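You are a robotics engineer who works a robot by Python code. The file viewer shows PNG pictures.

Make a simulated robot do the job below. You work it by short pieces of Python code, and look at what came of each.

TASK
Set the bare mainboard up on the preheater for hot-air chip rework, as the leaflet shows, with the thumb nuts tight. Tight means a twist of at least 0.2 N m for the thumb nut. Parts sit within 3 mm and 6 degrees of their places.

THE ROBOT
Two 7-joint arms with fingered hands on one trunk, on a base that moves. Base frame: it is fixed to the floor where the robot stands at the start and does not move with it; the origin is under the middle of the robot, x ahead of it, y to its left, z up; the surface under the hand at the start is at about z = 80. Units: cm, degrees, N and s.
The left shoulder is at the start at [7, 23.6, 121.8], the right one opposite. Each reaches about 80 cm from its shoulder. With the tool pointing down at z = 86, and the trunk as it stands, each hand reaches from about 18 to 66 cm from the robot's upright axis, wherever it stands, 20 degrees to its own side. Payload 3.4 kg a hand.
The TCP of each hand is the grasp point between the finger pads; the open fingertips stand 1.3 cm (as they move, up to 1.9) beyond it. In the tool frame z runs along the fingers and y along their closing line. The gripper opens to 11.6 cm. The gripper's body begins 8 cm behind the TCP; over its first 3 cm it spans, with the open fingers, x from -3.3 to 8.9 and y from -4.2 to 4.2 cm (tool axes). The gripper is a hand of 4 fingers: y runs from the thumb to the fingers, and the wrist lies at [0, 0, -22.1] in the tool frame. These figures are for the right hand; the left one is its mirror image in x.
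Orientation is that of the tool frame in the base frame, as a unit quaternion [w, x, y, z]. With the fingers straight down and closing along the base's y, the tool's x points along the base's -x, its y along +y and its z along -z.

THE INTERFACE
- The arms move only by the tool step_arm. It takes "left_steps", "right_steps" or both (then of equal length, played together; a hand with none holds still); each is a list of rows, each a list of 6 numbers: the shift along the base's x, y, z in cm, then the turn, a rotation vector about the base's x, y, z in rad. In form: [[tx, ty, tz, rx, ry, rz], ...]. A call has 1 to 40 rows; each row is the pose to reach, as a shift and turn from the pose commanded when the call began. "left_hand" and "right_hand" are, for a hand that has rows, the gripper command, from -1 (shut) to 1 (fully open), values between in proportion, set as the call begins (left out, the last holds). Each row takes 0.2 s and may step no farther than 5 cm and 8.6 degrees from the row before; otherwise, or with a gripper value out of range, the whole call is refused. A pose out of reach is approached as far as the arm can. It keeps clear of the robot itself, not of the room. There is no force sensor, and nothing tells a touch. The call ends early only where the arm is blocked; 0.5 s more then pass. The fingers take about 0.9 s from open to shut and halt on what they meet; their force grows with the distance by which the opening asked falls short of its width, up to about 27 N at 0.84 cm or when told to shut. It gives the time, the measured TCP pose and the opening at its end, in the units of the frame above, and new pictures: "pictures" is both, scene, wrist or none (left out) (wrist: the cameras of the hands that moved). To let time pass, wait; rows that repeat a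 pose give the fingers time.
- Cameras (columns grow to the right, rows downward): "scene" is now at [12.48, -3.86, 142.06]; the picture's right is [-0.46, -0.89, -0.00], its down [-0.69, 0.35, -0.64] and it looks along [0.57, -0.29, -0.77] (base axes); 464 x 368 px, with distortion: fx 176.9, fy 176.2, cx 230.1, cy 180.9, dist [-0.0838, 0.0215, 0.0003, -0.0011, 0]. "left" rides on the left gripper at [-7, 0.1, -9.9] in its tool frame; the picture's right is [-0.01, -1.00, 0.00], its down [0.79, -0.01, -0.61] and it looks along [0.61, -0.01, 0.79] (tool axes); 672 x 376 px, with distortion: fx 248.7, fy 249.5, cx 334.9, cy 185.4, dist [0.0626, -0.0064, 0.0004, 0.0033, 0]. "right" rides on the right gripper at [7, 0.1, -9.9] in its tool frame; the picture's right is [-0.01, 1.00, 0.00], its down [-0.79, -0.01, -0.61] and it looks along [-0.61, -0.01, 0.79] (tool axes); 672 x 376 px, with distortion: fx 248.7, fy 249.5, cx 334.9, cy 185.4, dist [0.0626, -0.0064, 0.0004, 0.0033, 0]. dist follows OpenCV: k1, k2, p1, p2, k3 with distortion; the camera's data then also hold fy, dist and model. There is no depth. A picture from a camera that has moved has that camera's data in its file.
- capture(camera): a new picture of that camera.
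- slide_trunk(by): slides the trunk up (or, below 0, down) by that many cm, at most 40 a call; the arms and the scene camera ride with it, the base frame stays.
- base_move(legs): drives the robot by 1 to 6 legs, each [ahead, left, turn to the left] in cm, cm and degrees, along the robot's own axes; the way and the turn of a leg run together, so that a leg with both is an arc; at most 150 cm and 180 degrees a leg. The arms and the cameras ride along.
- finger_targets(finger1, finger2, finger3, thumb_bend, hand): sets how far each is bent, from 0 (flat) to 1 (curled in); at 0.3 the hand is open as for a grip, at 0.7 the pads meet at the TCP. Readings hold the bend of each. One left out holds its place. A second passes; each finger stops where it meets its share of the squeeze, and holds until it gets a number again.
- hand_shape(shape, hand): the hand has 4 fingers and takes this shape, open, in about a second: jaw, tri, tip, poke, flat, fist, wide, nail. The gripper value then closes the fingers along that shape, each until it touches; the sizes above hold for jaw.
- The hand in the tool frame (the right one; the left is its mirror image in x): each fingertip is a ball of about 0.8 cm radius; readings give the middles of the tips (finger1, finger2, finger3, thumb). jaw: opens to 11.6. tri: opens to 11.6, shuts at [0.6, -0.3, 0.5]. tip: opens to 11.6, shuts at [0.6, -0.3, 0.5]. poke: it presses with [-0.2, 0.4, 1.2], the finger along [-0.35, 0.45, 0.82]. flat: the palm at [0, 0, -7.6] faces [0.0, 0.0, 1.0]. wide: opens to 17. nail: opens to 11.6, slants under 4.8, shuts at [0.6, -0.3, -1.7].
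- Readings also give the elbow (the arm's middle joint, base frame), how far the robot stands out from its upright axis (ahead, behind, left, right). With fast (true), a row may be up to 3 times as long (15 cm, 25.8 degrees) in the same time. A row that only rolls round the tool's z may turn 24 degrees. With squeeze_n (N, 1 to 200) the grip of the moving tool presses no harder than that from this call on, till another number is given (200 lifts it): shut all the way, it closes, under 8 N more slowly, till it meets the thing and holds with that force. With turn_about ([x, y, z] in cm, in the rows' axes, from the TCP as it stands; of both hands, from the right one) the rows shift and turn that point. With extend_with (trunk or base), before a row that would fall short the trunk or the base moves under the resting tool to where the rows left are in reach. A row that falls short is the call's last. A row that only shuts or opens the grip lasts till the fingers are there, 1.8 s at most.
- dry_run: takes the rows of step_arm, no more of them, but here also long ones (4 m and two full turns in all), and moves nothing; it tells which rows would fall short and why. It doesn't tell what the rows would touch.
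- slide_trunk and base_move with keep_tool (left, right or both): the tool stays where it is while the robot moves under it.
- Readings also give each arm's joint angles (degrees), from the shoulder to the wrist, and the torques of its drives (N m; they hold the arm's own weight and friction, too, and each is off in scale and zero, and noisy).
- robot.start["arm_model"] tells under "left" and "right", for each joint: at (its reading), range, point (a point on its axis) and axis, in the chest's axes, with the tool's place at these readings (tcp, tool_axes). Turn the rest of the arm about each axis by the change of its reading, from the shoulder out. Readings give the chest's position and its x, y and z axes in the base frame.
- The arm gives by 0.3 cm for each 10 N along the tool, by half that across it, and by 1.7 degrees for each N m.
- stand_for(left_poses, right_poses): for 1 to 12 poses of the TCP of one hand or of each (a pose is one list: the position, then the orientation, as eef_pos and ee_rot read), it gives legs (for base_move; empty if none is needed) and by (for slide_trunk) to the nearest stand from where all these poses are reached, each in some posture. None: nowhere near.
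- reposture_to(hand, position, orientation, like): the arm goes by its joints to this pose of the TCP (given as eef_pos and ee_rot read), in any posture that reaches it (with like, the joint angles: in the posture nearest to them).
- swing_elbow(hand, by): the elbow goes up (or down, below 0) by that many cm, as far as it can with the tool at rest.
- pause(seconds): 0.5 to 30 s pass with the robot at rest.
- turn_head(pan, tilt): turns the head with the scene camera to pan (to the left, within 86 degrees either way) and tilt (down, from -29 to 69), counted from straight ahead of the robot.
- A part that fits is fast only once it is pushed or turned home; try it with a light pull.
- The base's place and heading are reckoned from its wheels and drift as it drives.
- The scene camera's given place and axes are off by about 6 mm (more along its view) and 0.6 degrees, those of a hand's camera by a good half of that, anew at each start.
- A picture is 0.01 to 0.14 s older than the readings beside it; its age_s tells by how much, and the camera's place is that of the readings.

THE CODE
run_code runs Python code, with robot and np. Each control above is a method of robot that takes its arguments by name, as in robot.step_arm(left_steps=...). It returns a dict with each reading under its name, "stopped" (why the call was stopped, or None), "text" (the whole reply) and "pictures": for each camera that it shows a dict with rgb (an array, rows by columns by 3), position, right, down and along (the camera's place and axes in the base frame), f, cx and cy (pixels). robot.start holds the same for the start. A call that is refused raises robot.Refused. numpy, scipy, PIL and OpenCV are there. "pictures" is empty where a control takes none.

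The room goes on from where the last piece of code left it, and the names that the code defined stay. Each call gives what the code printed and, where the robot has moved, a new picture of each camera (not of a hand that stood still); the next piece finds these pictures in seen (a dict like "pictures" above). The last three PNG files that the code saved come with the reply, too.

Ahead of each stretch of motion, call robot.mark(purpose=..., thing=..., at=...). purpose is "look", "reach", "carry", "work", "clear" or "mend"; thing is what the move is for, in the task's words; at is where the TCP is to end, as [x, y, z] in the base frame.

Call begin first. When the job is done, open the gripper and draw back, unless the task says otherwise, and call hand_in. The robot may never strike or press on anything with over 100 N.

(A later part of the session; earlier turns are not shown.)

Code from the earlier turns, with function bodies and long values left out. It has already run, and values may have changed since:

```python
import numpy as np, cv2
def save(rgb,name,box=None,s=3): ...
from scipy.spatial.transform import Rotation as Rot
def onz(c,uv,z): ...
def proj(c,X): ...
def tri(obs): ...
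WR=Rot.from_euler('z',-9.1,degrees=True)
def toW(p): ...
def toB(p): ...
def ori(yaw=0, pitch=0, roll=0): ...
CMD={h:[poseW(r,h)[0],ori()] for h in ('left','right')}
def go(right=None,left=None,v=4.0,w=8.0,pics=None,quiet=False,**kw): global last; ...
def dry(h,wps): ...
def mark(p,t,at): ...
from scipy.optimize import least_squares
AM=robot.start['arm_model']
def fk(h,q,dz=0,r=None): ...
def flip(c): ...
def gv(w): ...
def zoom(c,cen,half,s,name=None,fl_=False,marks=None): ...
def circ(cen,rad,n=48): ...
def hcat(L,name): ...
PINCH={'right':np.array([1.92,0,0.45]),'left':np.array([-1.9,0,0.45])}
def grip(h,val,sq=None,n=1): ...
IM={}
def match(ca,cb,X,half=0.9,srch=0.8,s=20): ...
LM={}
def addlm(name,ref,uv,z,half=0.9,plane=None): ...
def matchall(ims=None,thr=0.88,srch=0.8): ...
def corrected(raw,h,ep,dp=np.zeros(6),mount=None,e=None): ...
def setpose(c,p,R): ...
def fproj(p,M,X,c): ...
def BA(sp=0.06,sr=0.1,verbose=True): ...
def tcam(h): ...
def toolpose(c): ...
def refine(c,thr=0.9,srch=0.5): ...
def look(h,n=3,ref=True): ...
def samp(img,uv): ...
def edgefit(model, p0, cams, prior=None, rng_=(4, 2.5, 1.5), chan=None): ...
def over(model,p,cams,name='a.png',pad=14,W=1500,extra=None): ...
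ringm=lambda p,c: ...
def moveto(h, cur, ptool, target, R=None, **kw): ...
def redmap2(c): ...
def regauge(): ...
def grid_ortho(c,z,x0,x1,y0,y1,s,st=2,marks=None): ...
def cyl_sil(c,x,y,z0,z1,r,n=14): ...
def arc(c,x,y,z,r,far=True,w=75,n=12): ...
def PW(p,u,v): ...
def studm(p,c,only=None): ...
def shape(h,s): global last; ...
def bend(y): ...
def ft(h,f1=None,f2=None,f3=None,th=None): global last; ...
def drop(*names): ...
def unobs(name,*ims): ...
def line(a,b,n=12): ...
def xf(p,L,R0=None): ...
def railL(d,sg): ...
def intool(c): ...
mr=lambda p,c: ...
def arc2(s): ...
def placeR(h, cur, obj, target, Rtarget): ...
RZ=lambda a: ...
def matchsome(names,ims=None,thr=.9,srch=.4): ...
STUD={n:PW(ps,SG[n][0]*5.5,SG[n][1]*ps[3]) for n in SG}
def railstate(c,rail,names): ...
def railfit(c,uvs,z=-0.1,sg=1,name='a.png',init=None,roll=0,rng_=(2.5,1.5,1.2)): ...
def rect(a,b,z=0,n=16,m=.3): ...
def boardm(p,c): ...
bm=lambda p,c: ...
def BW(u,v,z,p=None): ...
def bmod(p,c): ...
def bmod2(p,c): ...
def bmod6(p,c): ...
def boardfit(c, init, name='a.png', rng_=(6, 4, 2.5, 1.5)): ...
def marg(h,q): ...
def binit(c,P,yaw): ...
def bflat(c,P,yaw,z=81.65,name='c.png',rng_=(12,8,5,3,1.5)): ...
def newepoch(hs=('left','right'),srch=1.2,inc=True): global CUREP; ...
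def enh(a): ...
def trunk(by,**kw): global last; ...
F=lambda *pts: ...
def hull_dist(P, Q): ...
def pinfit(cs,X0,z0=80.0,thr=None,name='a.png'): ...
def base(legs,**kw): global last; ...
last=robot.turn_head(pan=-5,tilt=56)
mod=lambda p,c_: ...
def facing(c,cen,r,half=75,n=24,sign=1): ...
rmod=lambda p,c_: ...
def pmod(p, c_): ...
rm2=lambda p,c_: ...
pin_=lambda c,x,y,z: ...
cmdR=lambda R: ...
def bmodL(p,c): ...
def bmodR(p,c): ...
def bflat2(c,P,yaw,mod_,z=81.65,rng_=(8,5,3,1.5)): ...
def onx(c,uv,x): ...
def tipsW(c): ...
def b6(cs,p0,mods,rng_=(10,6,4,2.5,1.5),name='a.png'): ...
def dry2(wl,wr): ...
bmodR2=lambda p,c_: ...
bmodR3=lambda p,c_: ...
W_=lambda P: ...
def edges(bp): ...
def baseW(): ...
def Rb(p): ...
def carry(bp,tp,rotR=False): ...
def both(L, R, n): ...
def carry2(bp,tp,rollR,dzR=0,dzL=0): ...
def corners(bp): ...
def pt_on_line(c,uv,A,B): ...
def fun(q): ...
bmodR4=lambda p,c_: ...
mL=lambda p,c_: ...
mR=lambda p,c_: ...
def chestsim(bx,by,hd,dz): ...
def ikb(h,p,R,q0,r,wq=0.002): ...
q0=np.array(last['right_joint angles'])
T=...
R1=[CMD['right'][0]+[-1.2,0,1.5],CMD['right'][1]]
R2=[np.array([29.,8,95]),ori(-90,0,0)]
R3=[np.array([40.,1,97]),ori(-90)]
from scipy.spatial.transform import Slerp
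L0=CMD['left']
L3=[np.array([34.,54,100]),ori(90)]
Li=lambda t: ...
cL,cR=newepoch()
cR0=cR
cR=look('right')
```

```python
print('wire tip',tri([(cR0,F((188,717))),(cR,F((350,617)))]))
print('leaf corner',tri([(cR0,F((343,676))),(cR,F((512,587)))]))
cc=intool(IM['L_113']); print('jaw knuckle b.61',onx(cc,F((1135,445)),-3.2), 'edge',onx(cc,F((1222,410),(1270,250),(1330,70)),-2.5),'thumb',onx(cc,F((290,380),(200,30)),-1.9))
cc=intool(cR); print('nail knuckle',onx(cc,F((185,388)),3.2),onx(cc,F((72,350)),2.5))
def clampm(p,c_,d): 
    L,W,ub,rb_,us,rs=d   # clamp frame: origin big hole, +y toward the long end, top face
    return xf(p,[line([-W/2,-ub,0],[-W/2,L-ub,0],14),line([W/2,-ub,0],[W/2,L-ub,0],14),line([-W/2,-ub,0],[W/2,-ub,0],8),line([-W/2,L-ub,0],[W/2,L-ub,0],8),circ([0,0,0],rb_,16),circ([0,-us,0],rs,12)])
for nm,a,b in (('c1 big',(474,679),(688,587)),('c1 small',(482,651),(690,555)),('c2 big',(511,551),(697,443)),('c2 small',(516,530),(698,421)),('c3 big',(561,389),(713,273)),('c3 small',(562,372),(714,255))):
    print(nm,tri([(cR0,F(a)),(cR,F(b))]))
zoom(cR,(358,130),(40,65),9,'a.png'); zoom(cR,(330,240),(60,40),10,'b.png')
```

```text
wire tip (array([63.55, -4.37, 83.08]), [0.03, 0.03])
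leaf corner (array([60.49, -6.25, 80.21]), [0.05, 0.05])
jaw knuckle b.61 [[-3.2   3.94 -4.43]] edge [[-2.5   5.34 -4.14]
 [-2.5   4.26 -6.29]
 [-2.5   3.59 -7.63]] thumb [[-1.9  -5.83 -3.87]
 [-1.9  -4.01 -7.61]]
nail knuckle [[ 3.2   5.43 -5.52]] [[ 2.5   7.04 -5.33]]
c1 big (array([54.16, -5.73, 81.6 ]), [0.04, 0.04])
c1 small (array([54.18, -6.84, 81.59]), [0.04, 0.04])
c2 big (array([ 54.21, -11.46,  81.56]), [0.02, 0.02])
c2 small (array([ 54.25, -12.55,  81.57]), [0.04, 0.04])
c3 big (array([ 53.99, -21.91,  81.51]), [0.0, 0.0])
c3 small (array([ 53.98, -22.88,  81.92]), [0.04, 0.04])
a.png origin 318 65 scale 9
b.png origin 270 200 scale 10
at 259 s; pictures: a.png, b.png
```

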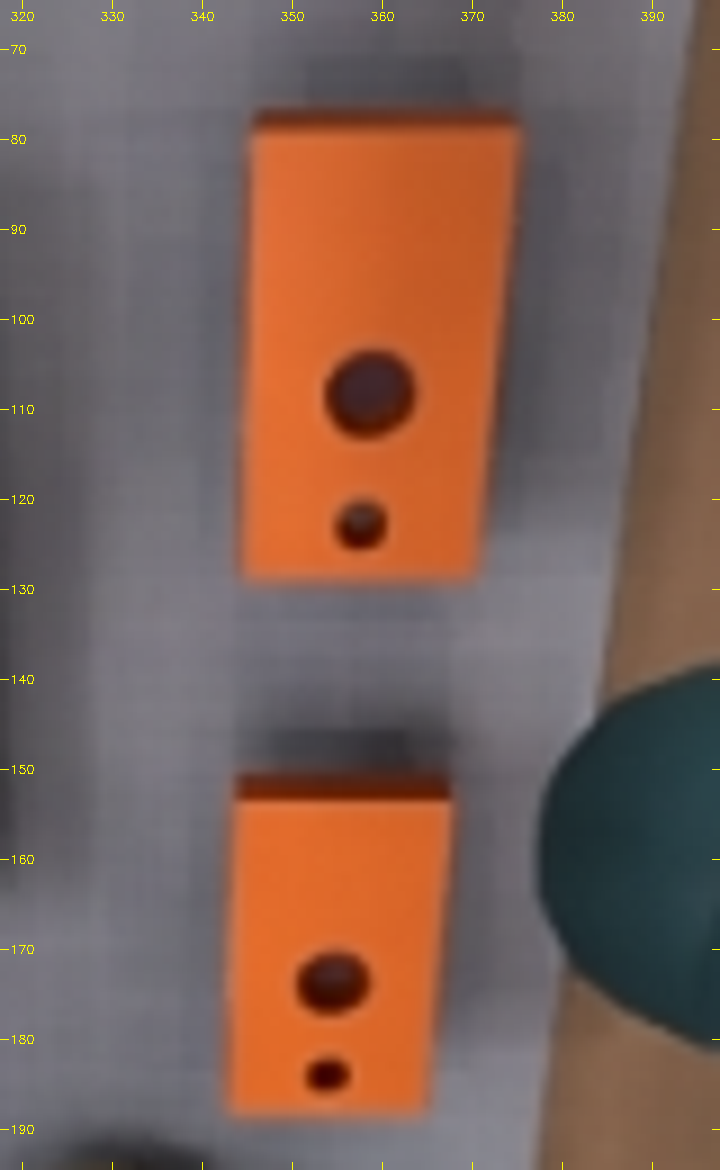

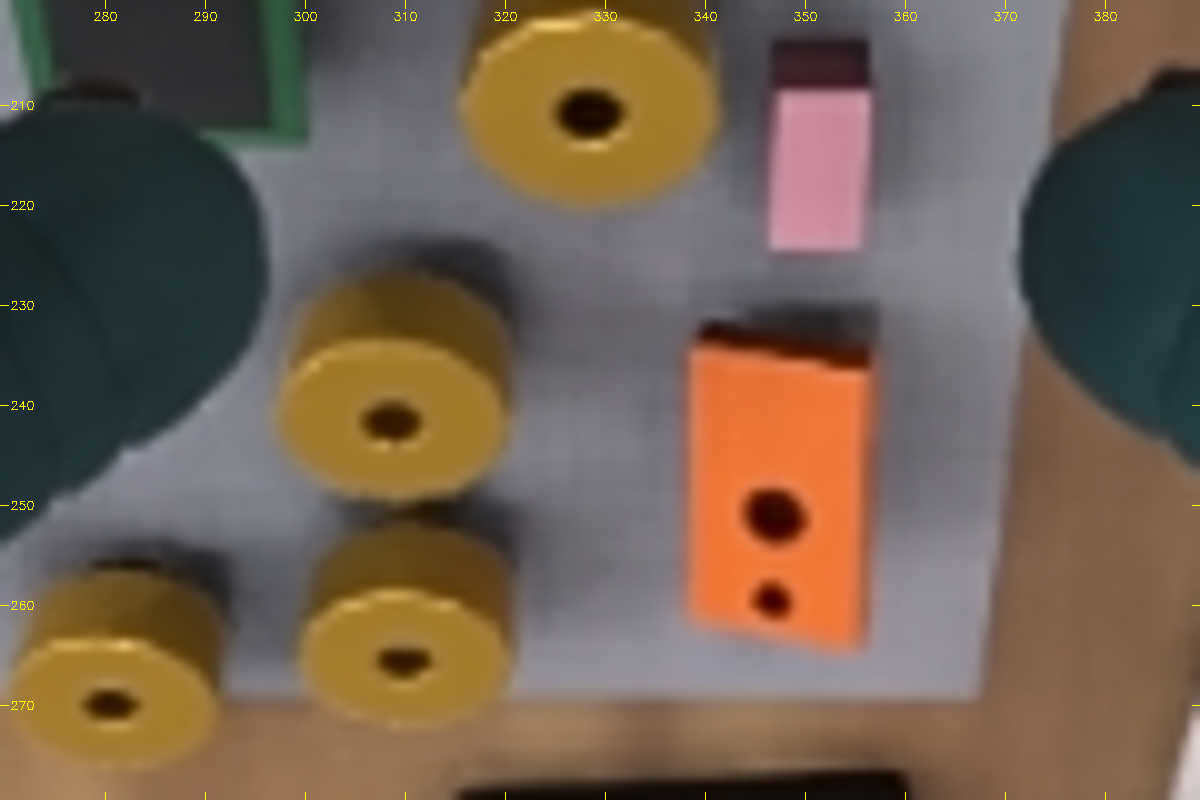

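```python
def mod2(q,c_):
    d=q[7:]; return clampm([q[0],q[1],q[6],0,0,q[2]],c_,d)+clampm([q[3],q[4],q[6],0,0,q[5]],c_,d)
q=edgefit(mod2,[54.16,-5.73,0,54.21,-11.46,0,81.58,3.6,2.0,1.6,.35,1.12,.2],[cR0,cR],rng_=(2,1.5,1.0))
hcat([zoom(c_,proj(c_,np.array([[54.2,-8.5,81.5]]))[0],(35,65),7,None,marks=[(proj(c_,L),(0,255,0),'l') for L in mod2(q,c_)]) for c_ in (cR0,cR)],'a.png')
CD=q[7:]; C1=np.r_[q[0],q[1],q[6],0,0,q[2]]; C2=np.r_[q[3],q[4],q[6],0,0,q[5]]
C3=edgefit(lambda p,c_:clampm(p,c_,CD),[54,-21.9,81.55,-20,-10,0],[cR0,cR],rng_=(3,2,1.5,1.0))
hcat([zoom(c_,proj(c_,np.array([[54,-21.9,81.5]]))[0],(30,30),10,None,marks=[(proj(c_,L),(0,255,0),'l') for L in clampm(C3,c_,CD)]) for c_ in (cR0,cR)],'b.png')
print(PINCH)
```

```text
edgefit [ 54.14  -5.71   0.66  54.19 -11.42   0.81  81.57   3.57   1.99   1.57   0.35   1.11   0.2 ] rms 0.23
edgefit [ 53.97 -21.93  81.46 -17.3  -15.17   2.81] rms 0.22
{'right': array([1.92, 0.  , 0.45]), 'left': array([-1.9 ,  0.  ,  0.45])}
at 259 s; pictures: a.png, b.png
```

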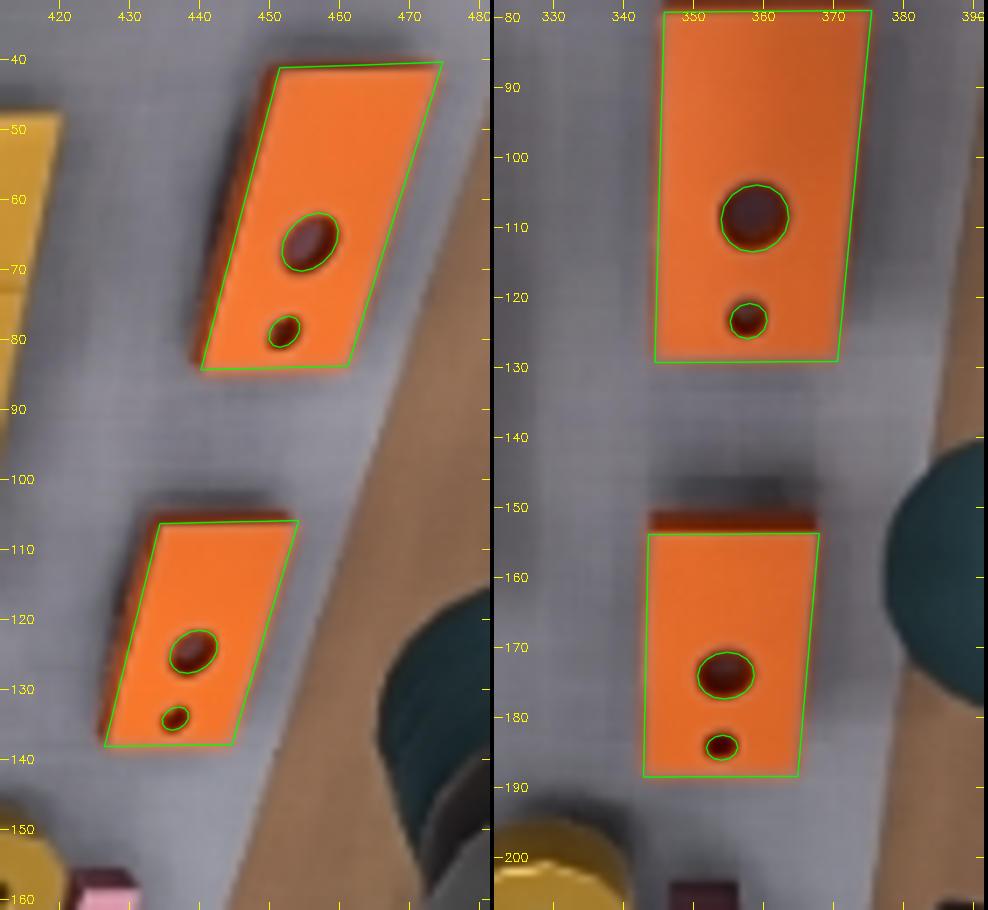

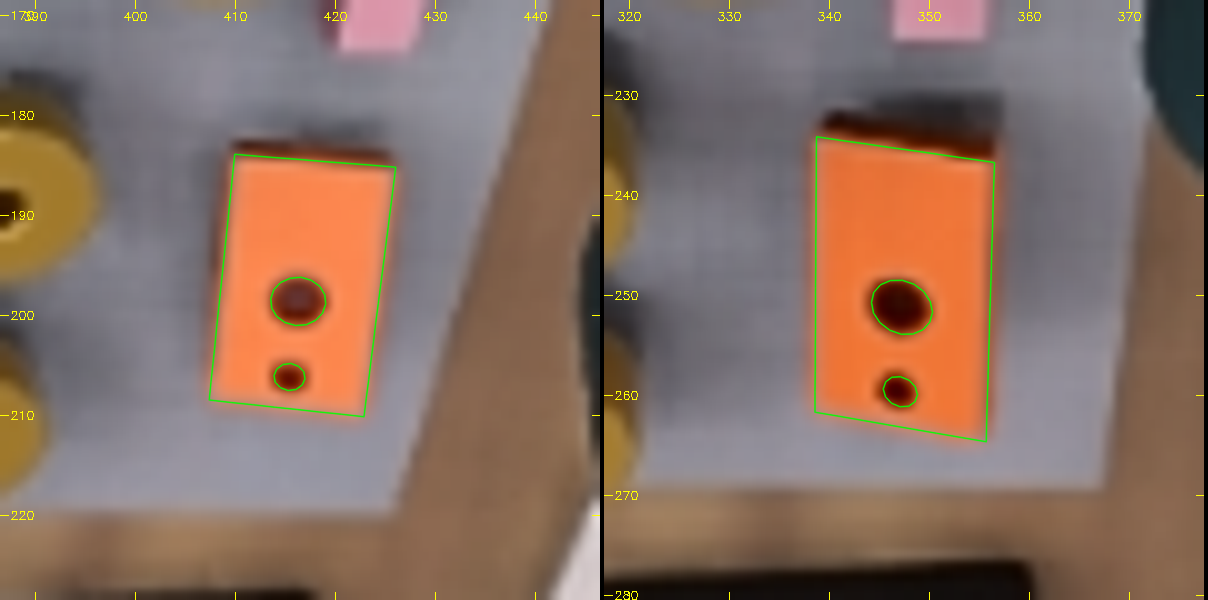

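```python
CD=np.array([3.58,2.0,1.58,.35,1.12,.2]); PR=PINCH['right']
shape('right','jaw')
Rg=ori(-90+C1[5],17); tgt=np.array([C1[0],C1[1],81.62])
w=moveto('right',cR,PR,tgt+[0,0,2.2],Rg); dry('right',[w,moveto('right',cR,PR,tgt,Rg)])
mark('reach','clamp',tgt-Rg.apply(PR))
go(right=[(*w,1.5)],right_hand=gv(3.1)); print(last['right_fingertips'])
cR=look('right'); print(tipsW(cR))
def cfit(c,p0,free=(0,1,5),rng_=(4,2.5,1.5,1),sel=(0,1,2,3,4,5),name='a.png',prior=None):
    p0=np.array(p0,float); free=list(free)
    def full(q): p=p0.copy(); p[free]=q; return p
    m=lambda q,c_:[clampm(full(q),c_,CD)[i] for i in sel]
    q=edgefit(m,p0[free],[c],prior,rng_=rng_); p=full(q)
    zoom(c,proj(c,p[None,:3])[0],(70,55),8,name,marks=[(proj(c,L),(0,255,0),'l') for L in m(q,c)]); return p
C1=cfit(cR,C1)
```

```text
[[1.86, 6.49, 0.57], [-1.93, 6.54, 0.49], [-1.87, -6.46, 0.5], [1.81, -6.42, 0.49]] 11.42
every row is in reach
right fingertips at the last pose, as now bent (base frame): [[78.7, -26.1, 81.6], [78.1, -29.7, 82.7], [65.3, -27.6, 82.5], [66.0, -24.1, 81.5]]
right pos [53.38 -7.29 84.62] err [-0.4   0.02  0.4 ] rot err [0.31 0.4  0.41] w 3.38 bend [0.57, 0.58, 0.57, 0.59] J [53.6, 23.7, -79.8, 64.2, 49.4, -83.4, 47.9]
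[[1.95, 2.69, 0.57], [-1.96, 2.61, 0.51], [-1.95, -2.68, 0.45], [1.82, -2.53, 0.52]]
R_122 tcp [54.2  -6.94 84.76] -cmd [0.41 0.36 0.55] [0.19 0.39 1.28] fit (5, 0.1, array([-0.01, -0.01,  0.02, -0.01,  0.01, -0.02]))
[[56.87 -5.22 83.66]
 [56.83 -8.94 84.86]
 [51.54 -8.97 84.89]
 [51.65 -5.39 83.72]]
edgefit [54.19 -5.67  0.36] rms 0.14
a.png origin 264 57 scale 8
at 261 s; pictures: scene, right, a.png
```

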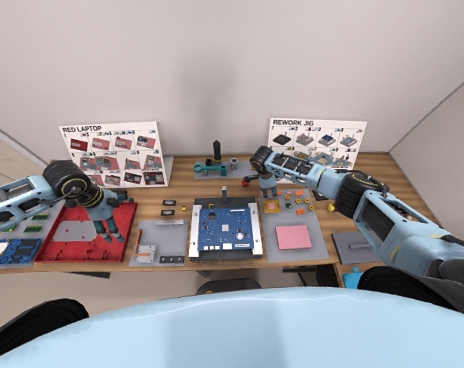

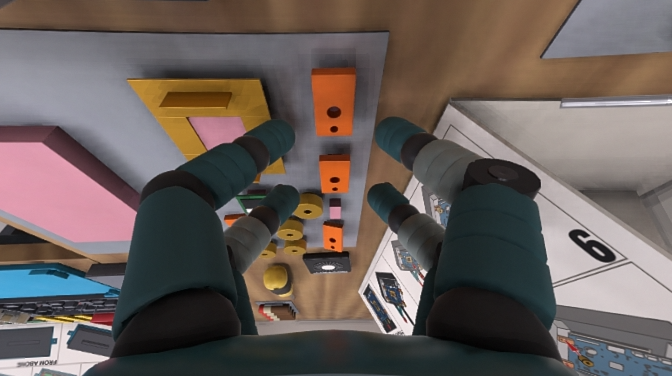

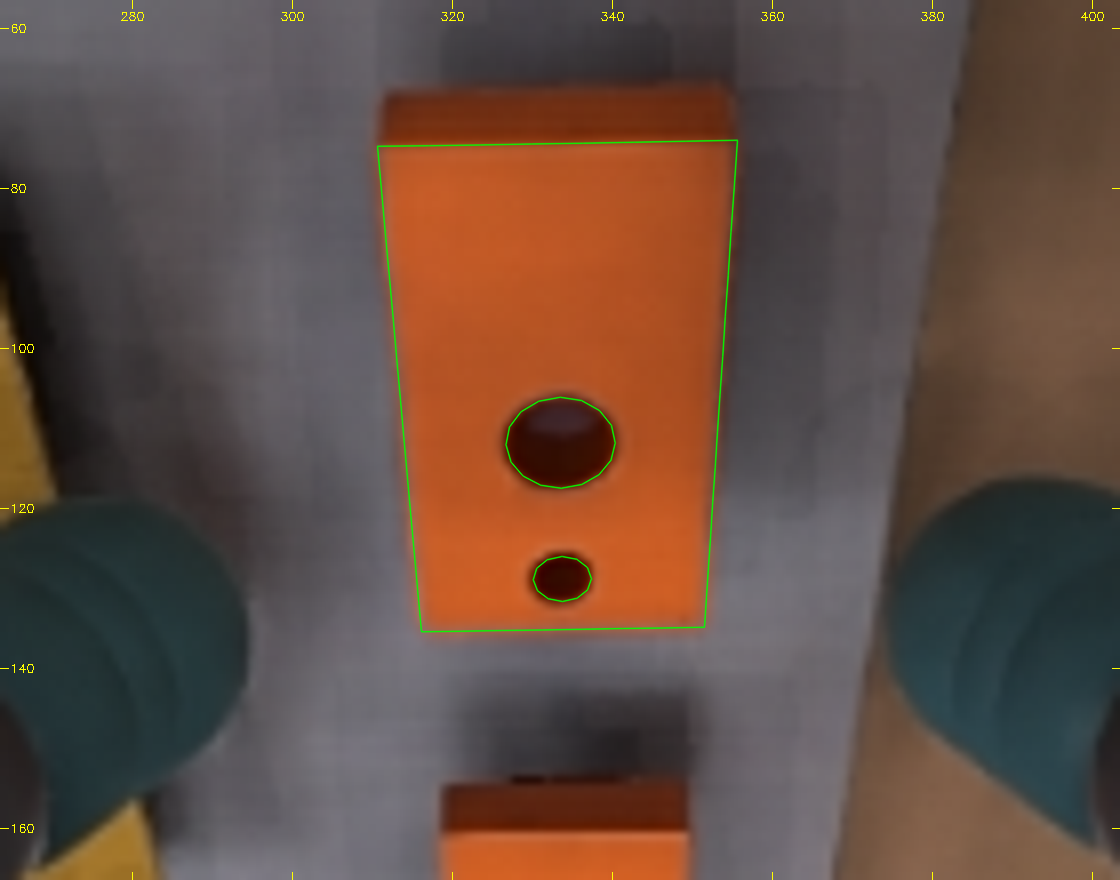

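```python
PR=np.array([1.9,0,0.52])
Rg=ori(-90+C1[5],17); tgt=np.array([C1[0],C1[1]+0.05,81.56]); w=moveto('right',cR,PR,tgt,Rg)
go(right=[(*w,0.8)]); cR=look('right'); print(tipsW(cR))
grip('right',-1,8); cR=look('right'); print(tipsW(cR))
C1h=cfit(cR,C1,free=range(6),sel=(2,3,4,5),prior=[.3,.3,.3,5,5,5]); save(flip(cR),'b.png',None,2.2)
```

```text
right pos [53.55 -7.58 82.48] err [-0.24  0.07  0.41] rot err [0.08 0.11 0.55] w 2.94 bend [0.6, 0.6, 0.6, 0.6] J [52.1, 21.4, -80.1, 58.7, 48.6, -79.9, 46.2]
R_123 tcp [54.33 -7.3  82.54] -cmd [0.54 0.35 0.48] [0.13 0.13 1.57] fit (5, 0.12, array([ 0.02, -0.  , -0.02,  0.03, -0.01,  0.01]))
[[56.68 -5.6  81.47]
 [56.63 -9.25 82.62]
 [52.06 -9.21 82.63]
 [51.85 -5.78 81.62]]
right pos [53.53 -7.59 82.44] err [-0.26  0.06  0.37] rot err [ 0.25 -0.02  0.73] w 0.96 bend [0.63, 0.7, 0.68, 0.65] J [52.1, 21.4, -80.1, 58.7, 48.5, -79.8, 46.3]
[[1.88, 1.78, 0.52], [-1.88, 0.77, 0.67], [-1.92, -1.13, 0.63], [1.83, -1.63, 0.48]]
R_124 tcp [54.31 -7.3  82.5 ] -cmd [0.52 0.34 0.43] [0.17 0.07 1.56] fit (3, 0.17, array([ 0.01,  0.  , -0.02,  0.03, -0.01,  0.  ]))
[[56.07 -5.64 81.46]
 [55.1  -9.29 82.41]
 [53.2  -9.33 82.45]
 [52.66 -5.71 81.49]]
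edgefit [54.37 -5.65 81.61 -0.31  2.15  0.06] rms 0.21
a.png origin 265 83 scale 8
at 263 s; pictures: scene, right, a.png, b.png
```

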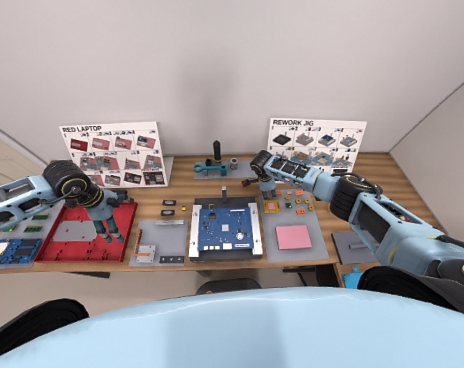

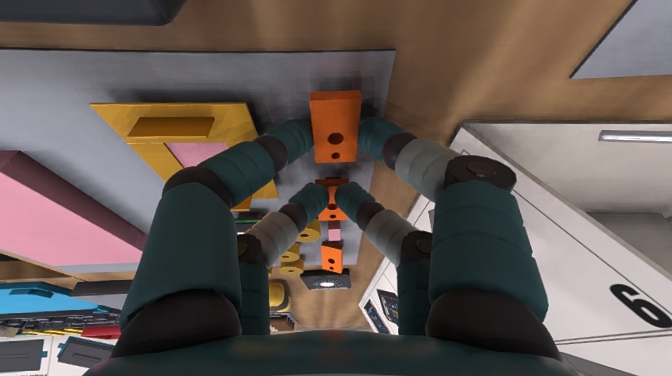

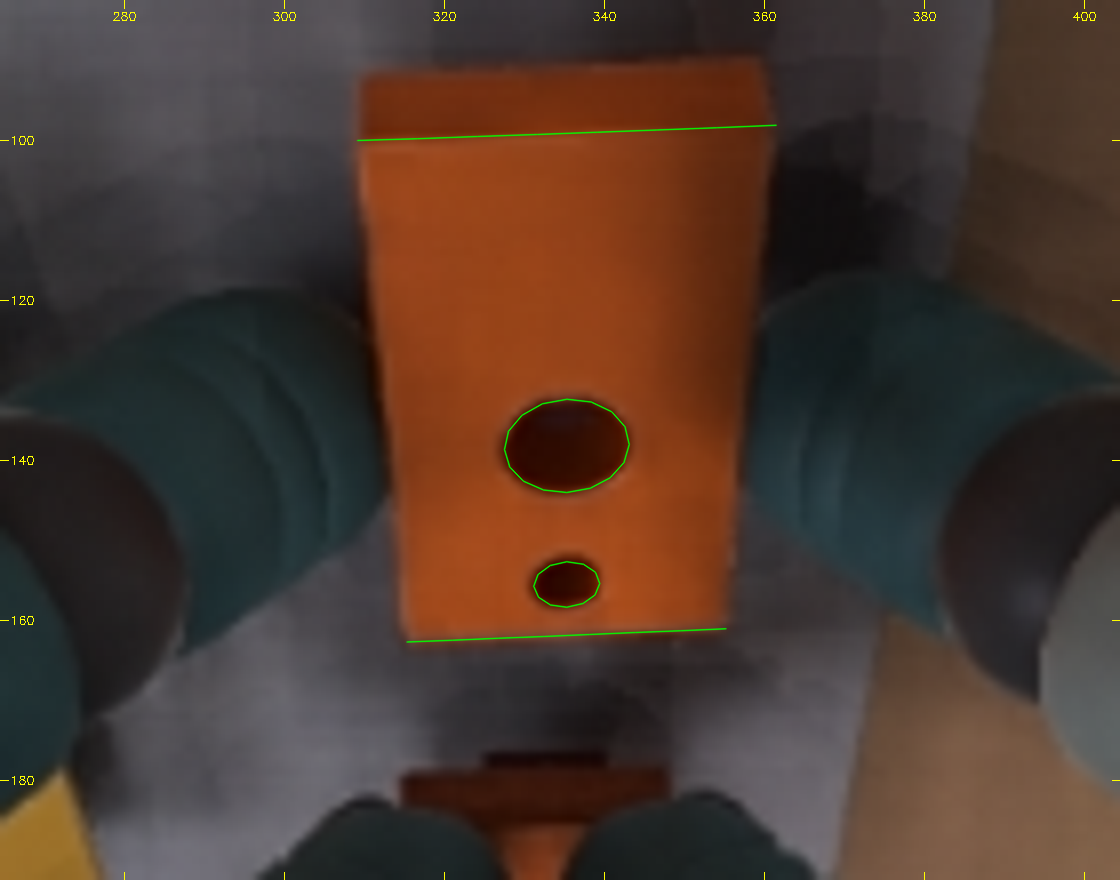

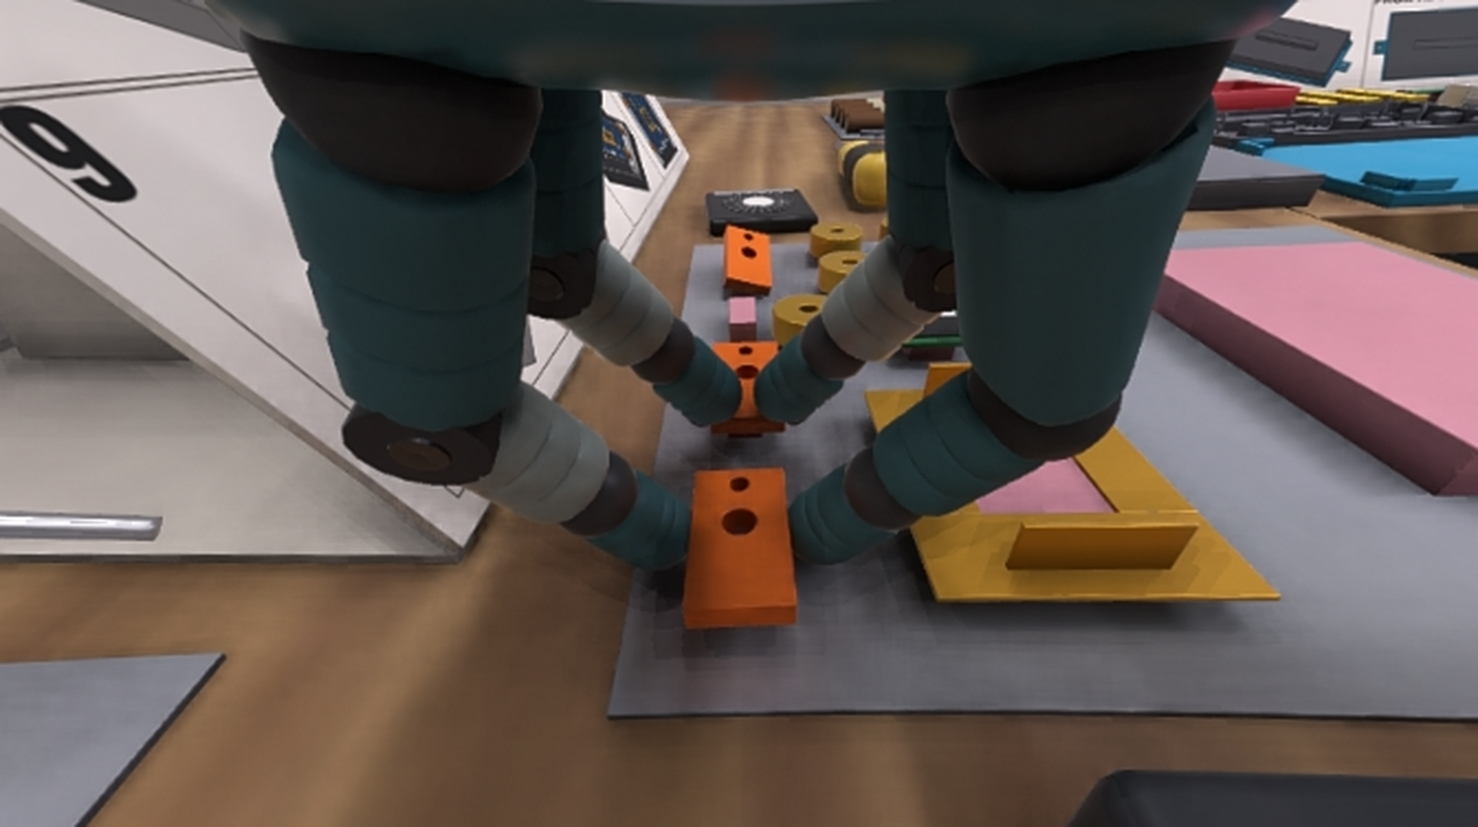

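```python
def inhand(c,p):
    pt,Rt=toolpose(c); return (Rt.inv().apply(p[:3]-pt),Rt.inv()*Rb(p))
def inworld(c,o):
    pt,Rt=toolpose(c); return np.r_[pt+Rt.apply(o[0]),np.degrees((Rt*o[1]).as_rotvec())]
OBJ=inhand(cR,C1h); print(OBJ[0]); print(STUD)
w=placeR('right',cR,OBJ,[42.6,-1.6,91.3],RZ(.35))
mark('carry','clamp',w[0])
go(right=[(CMD['right'][0]+[0,0,1.6],None,.8),(CMD['right'][0]+[-2.5,0.5,7.5],None,3.2),(*w,3.5)])
cR=look('right'); cA=cR; save(flip(cR),'b.png',None,2.2)
Ch=cfit(cR,inworld(cR,OBJ),free=range(6),sel=(2,3,4,5),prior=[.3,.3,.3,5,5,5]); print(inhand(cR,Ch)[0])
```

```text
[1.83 0.07 0.37]
{'FL': array([31.02, 23.85]), 'BL': array([42.02, 23.91]), 'FR': array([31.16,  1.46]), 'BR': array([42.16,  1.53])}
right pos [41.77 -3.37 92.42] err [-0.23  0.23  0.68] rot err [0.39 0.17 0.26] w 1.15 bend [0.64, 0.7, 0.68, 0.64] J [52.1, 37.4, -81.0, 107.5, 49.9, -99.8, 72.0]
R_125 tcp [42.42 -3.24 92.58] -cmd [0.42 0.36 0.83] [0.29 0.2  1.31] fit (3, 0.28, array([ 0.01, -0.04,  0.05, -0.09, -0.02, -0.  ]))
edgefit [42.45 -1.54 91.79 -0.09 -0.13  0.6 ] rms 0.24
a.png origin 264 84 scale 8
[1.85 0.02 0.27]
at 266 s; pictures: scene, right, b.png, a.png
```

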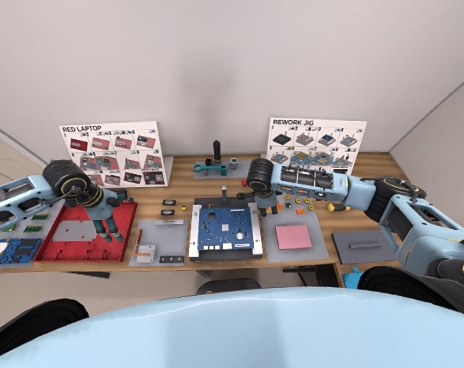

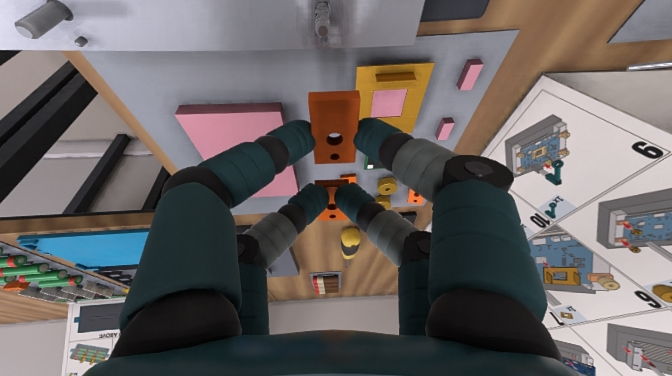

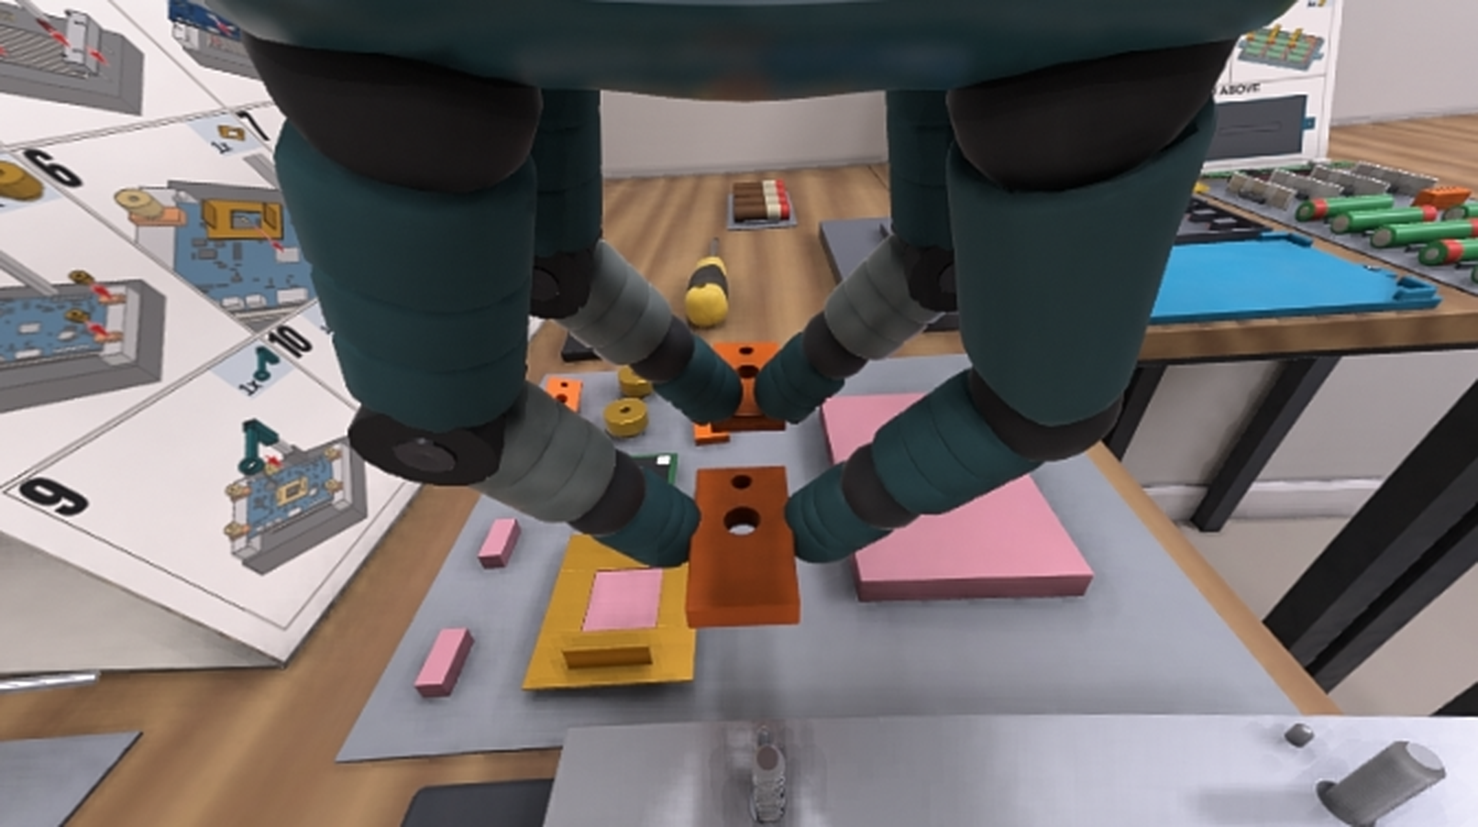

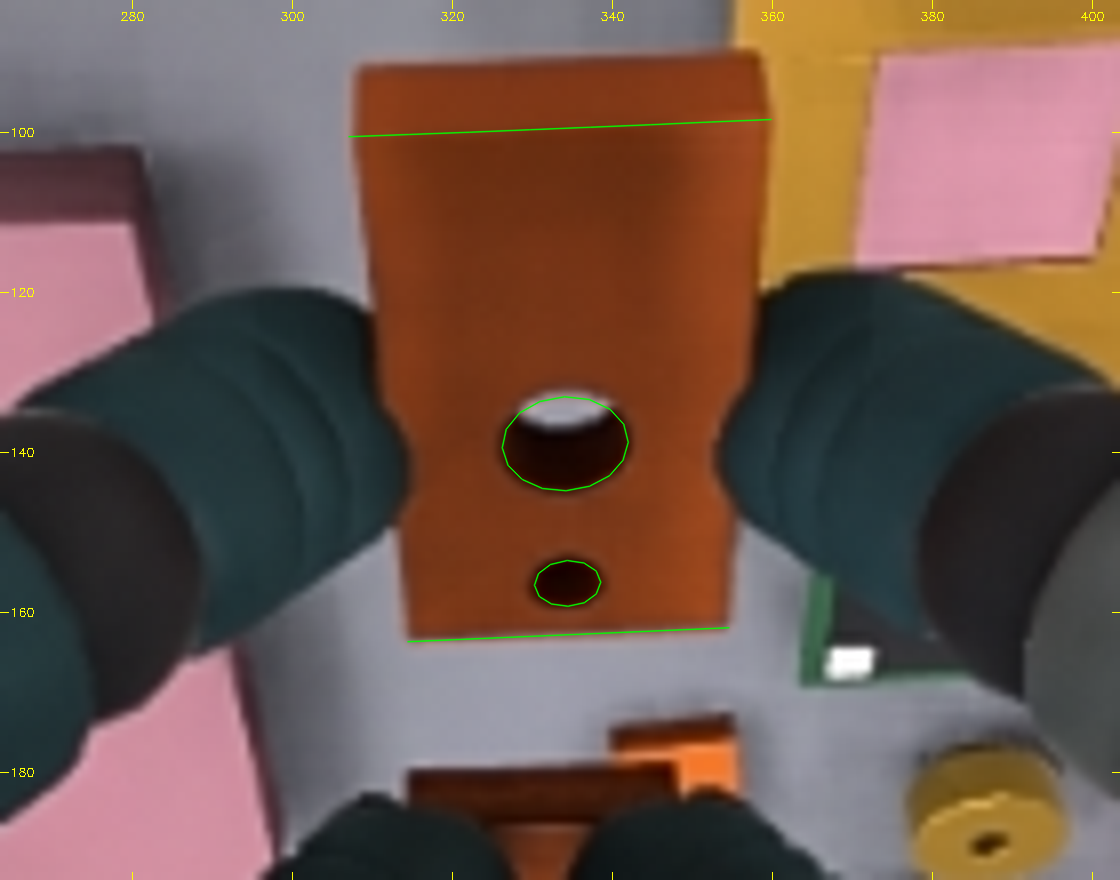

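```python
P2=inworld(cR,inhand(IM['R_124'],C2+[.05,.04,0,0,0,0])); C2h=cfit(cR,P2,free=(0,1,5),sel=(2,4,5),name='c.png'); print(P2,C2h); O2=inhand(cR,C2h)
print(onz(cR,F((858,577),(1092,575),(822,398)),81.5))
w=placeR('right',cR,O2,[36.2,-11.6,82.9],RZ(.35))
mark('mend','clamp',w[0]-[0,0,.8])
go(right=[(w[0]+[1,0,6],w[1],2.0),(*w,1.6)])
cR=look('right'); print(inworld(cR,O2),tipsW(cR)); save(flip(cR),'b.png',None,2.2)
```

```text
edgefit [42.28 -7.63  2.07] rms 0.44
c.png origin 262 152 scale 8
[42.39 -7.3  91.62  0.47 -2.02  0.85] [42.28 -7.63 91.62  0.47 -2.02  2.07]
[[ 38.26  -7.95  81.5 ]
 [ 29.26  -7.82  81.5 ]
 [ 38.16 -20.77  81.5 ]]
right pos [35.89 -7.4  83.3 ] err [-0.19  0.17  0.32] rot err [0.4  0.51 0.45] w 1.15 bend [0.64, 0.7, 0.68, 0.64] J [42.1, 42.6, -87.4, 105.7, 42.0, -88.4, 74.7]
R_126 tcp [36.57 -7.44 83.49] -cmd [0.48 0.13 0.51] [0.41 0.45 1.33] fit (2, 0.75, array([ 0.01, -0.07,  0.09, -0.08, -0.05, -0.01]))
[ 36.26 -11.83  82.57   0.07   0.25   0.38] [[38.16 -5.8  82.48]
 [37.4  -9.43 83.61]
 [35.4  -9.42 83.56]
 [35.14 -5.8  82.61]]
at 268 s; pictures: scene, right, c.png, b.png
```

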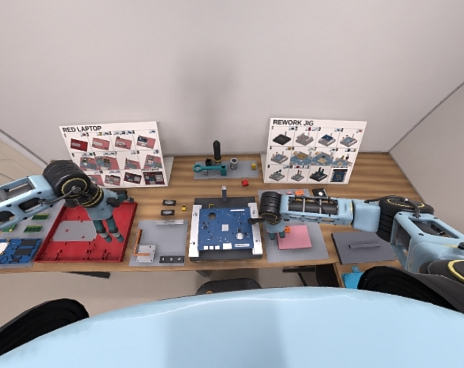

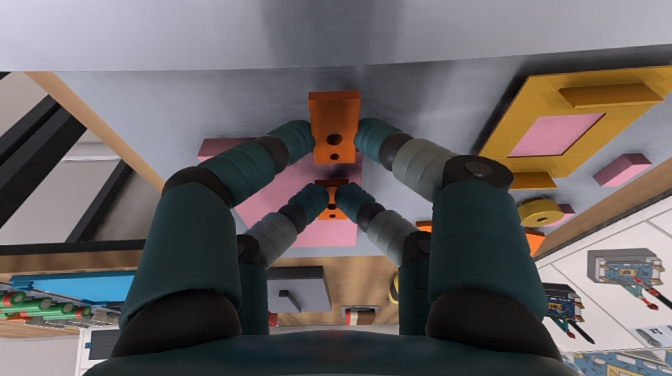

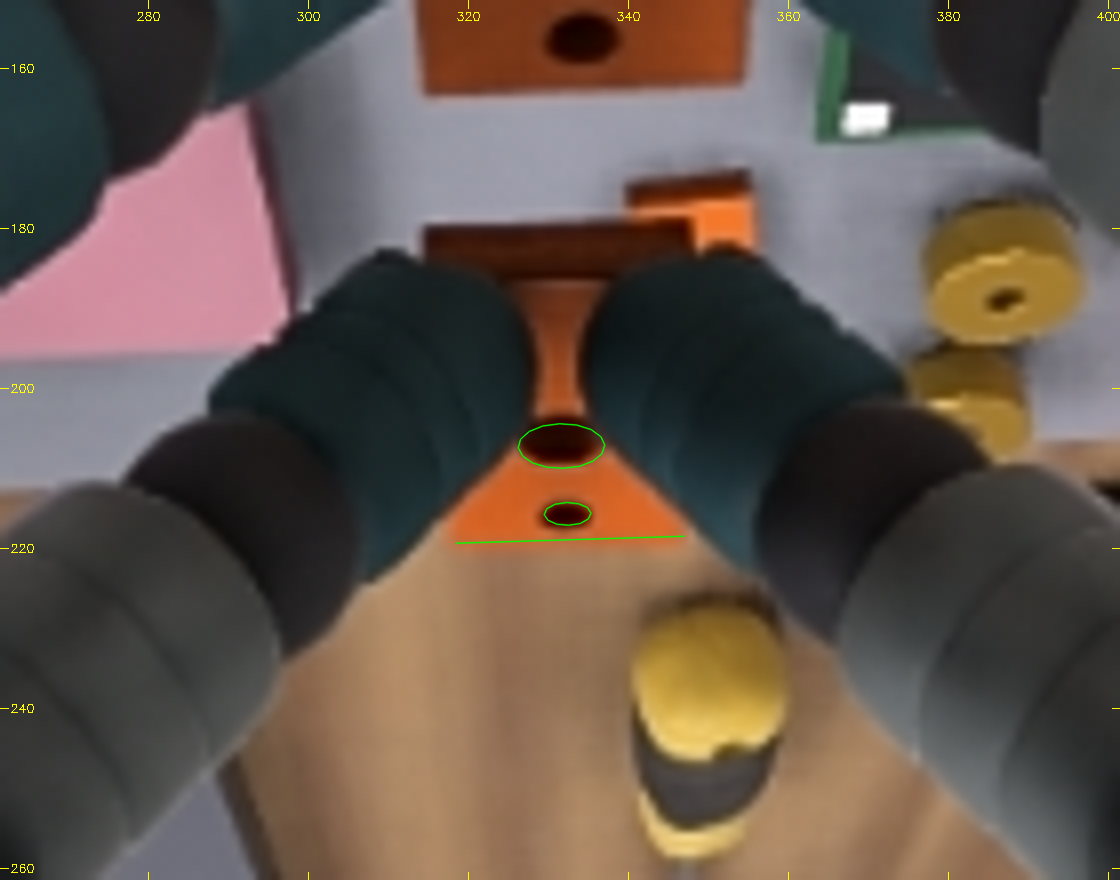

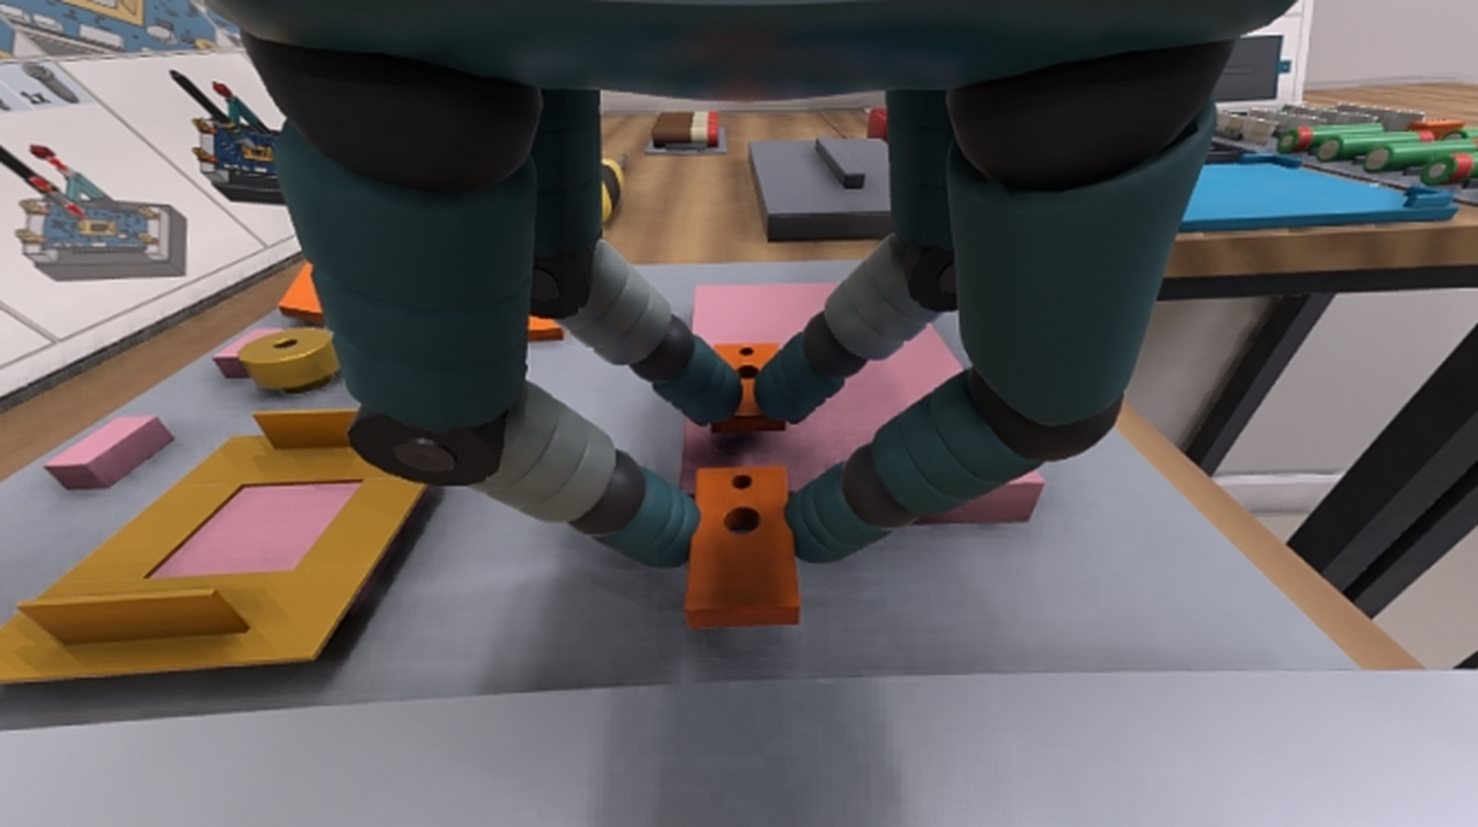

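```python
go(right=[(CMD['right'][0]+[-0.2,0,-0.48],None,.5)])
ft('right',f2=0.56,f3=0.56)
cR=look('right'); print(inworld(cR,O2),tipsW(cR)); save(flip(cR),'b.png',None,2.2)
```

```text
right pos [35.7  -7.36 83.15] err [-0.18  0.21  0.65] rot err [0.5  0.43 0.39] w 1.15 bend [0.64, 0.7, 0.68, 0.64] J [41.7, 42.7, -87.6, 105.5, 41.5, -87.9, 74.9]
None [[1.94, 1.55, 0.4], [-1.92, 1.08, 0.39], [-1.94, -1.37, 0.34], [1.78, -1.54, 0.53]] [0.65, 0.68, 0.66, 0.65] 1.63
R_127 tcp [36.38 -7.57 83.09] -cmd [ 0.5  -0.    0.59] [0.47 0.38 1.33] fit (1, 0.3, array([-0.01, -0.03,  0.04, -0.04, -0.02, -0.03]))
[ 36.08 -11.96  82.17   0.13   0.18   0.38] [[37.96 -5.86 82.15]
 [37.43 -9.54 83.28]
 [34.98 -9.5  83.33]
 [34.87 -5.99 82.07]]
at 270 s; pictures: scene, right, b.png
```

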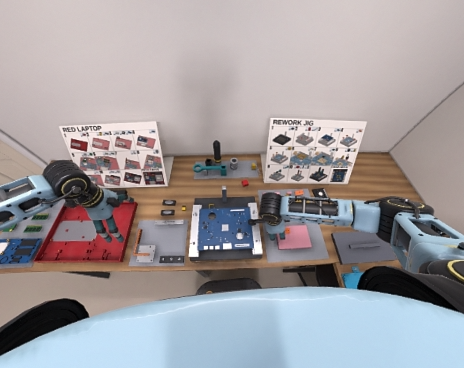

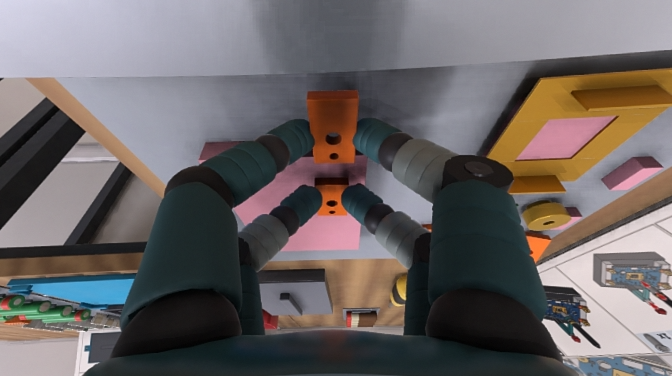

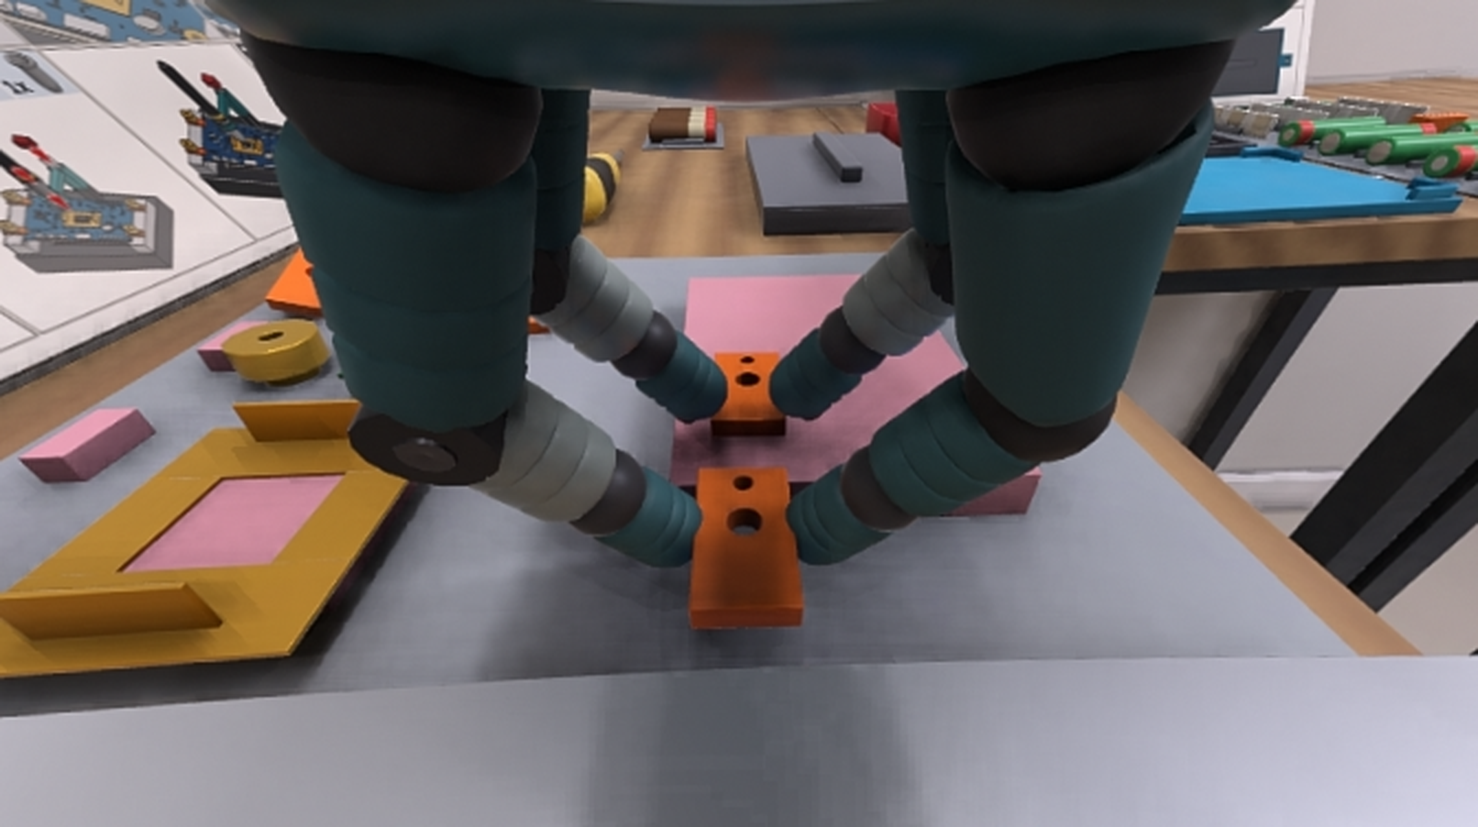

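```python
Ch=cfit(cR,inworld(cR,OBJ),free=(0,1,2,5),sel=(2,3,4,5),prior=[.3,.3,.1,5]); OBJ=inhand(cR,Ch)
w=placeR('right',cR,OBJ,[*STUD['BR'],90.3],RZ(.35))
mark('carry','clamp',w[0])
go(right=[(CMD['right'][0]+[0,0,2.4],None,1.2)],quiet=True)
go(right=[(CMD['right'][0]+[1.5,1.5,5.6],None,3),(w[0]+[0,-1.2,0.3],w[1],3.5),(*w,1.3)],right_hand=-1)
cR=look('right'); cB=cR; save(flip(cR),'b.png',None,2.2); print(last['right_fingertips'])
Ch=cfit(cR,inworld(cR,OBJ),free=range(6),sel=(2,3,4,5),prior=[.3,.3,.3,5,5,5]); print(inhand(cR,Ch)[0])
zoom(cR,(335,90),(50,50),10,'c.png',marks=[(proj(cR,L),(0,255,0),'l') for L in cyl_sil(cR,*STUD['BR'],86.84,88.98,.3)+[circ([*STUD['BR'],86.84],.3)]])
```

```text
edgefit [36.39 -5.87 82.27 -1.22] rms 0.26
a.png origin 263 84 scale 8
right pos [41.47  0.05 91.03] err [-0.19  0.22  0.51] rot err [0.04 0.27 0.34] w 0.94 bend [0.64, 0.72, 0.71, 0.65] J [51.0, 30.2, -82.5, 102.3, 47.5, -100.4, 74.6]
R_128 tcp [41.96  0.04 91.07] -cmd [0.3  0.21 0.55] [0.04 0.24 1.34] fit (2, 0.67, array([ 0.01, -0.01,  0.02, -0.02, -0.01,  0.02]))
[[1.91, 1.76, 0.42], [-1.87, 0.35, 0.45], [-1.89, -0.66, 0.37], [1.81, -1.41, 0.37]]
edgefit [42.1   1.78 90.31 -2.07 -1.34  0.42] rms 0.23
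a.png origin 267 84 scale 8
[1.89 0.13 0.23]
c.png origin 285 40 scale 10
at 272 s; pictures: scene, right, b.png, a.png, c.png
```

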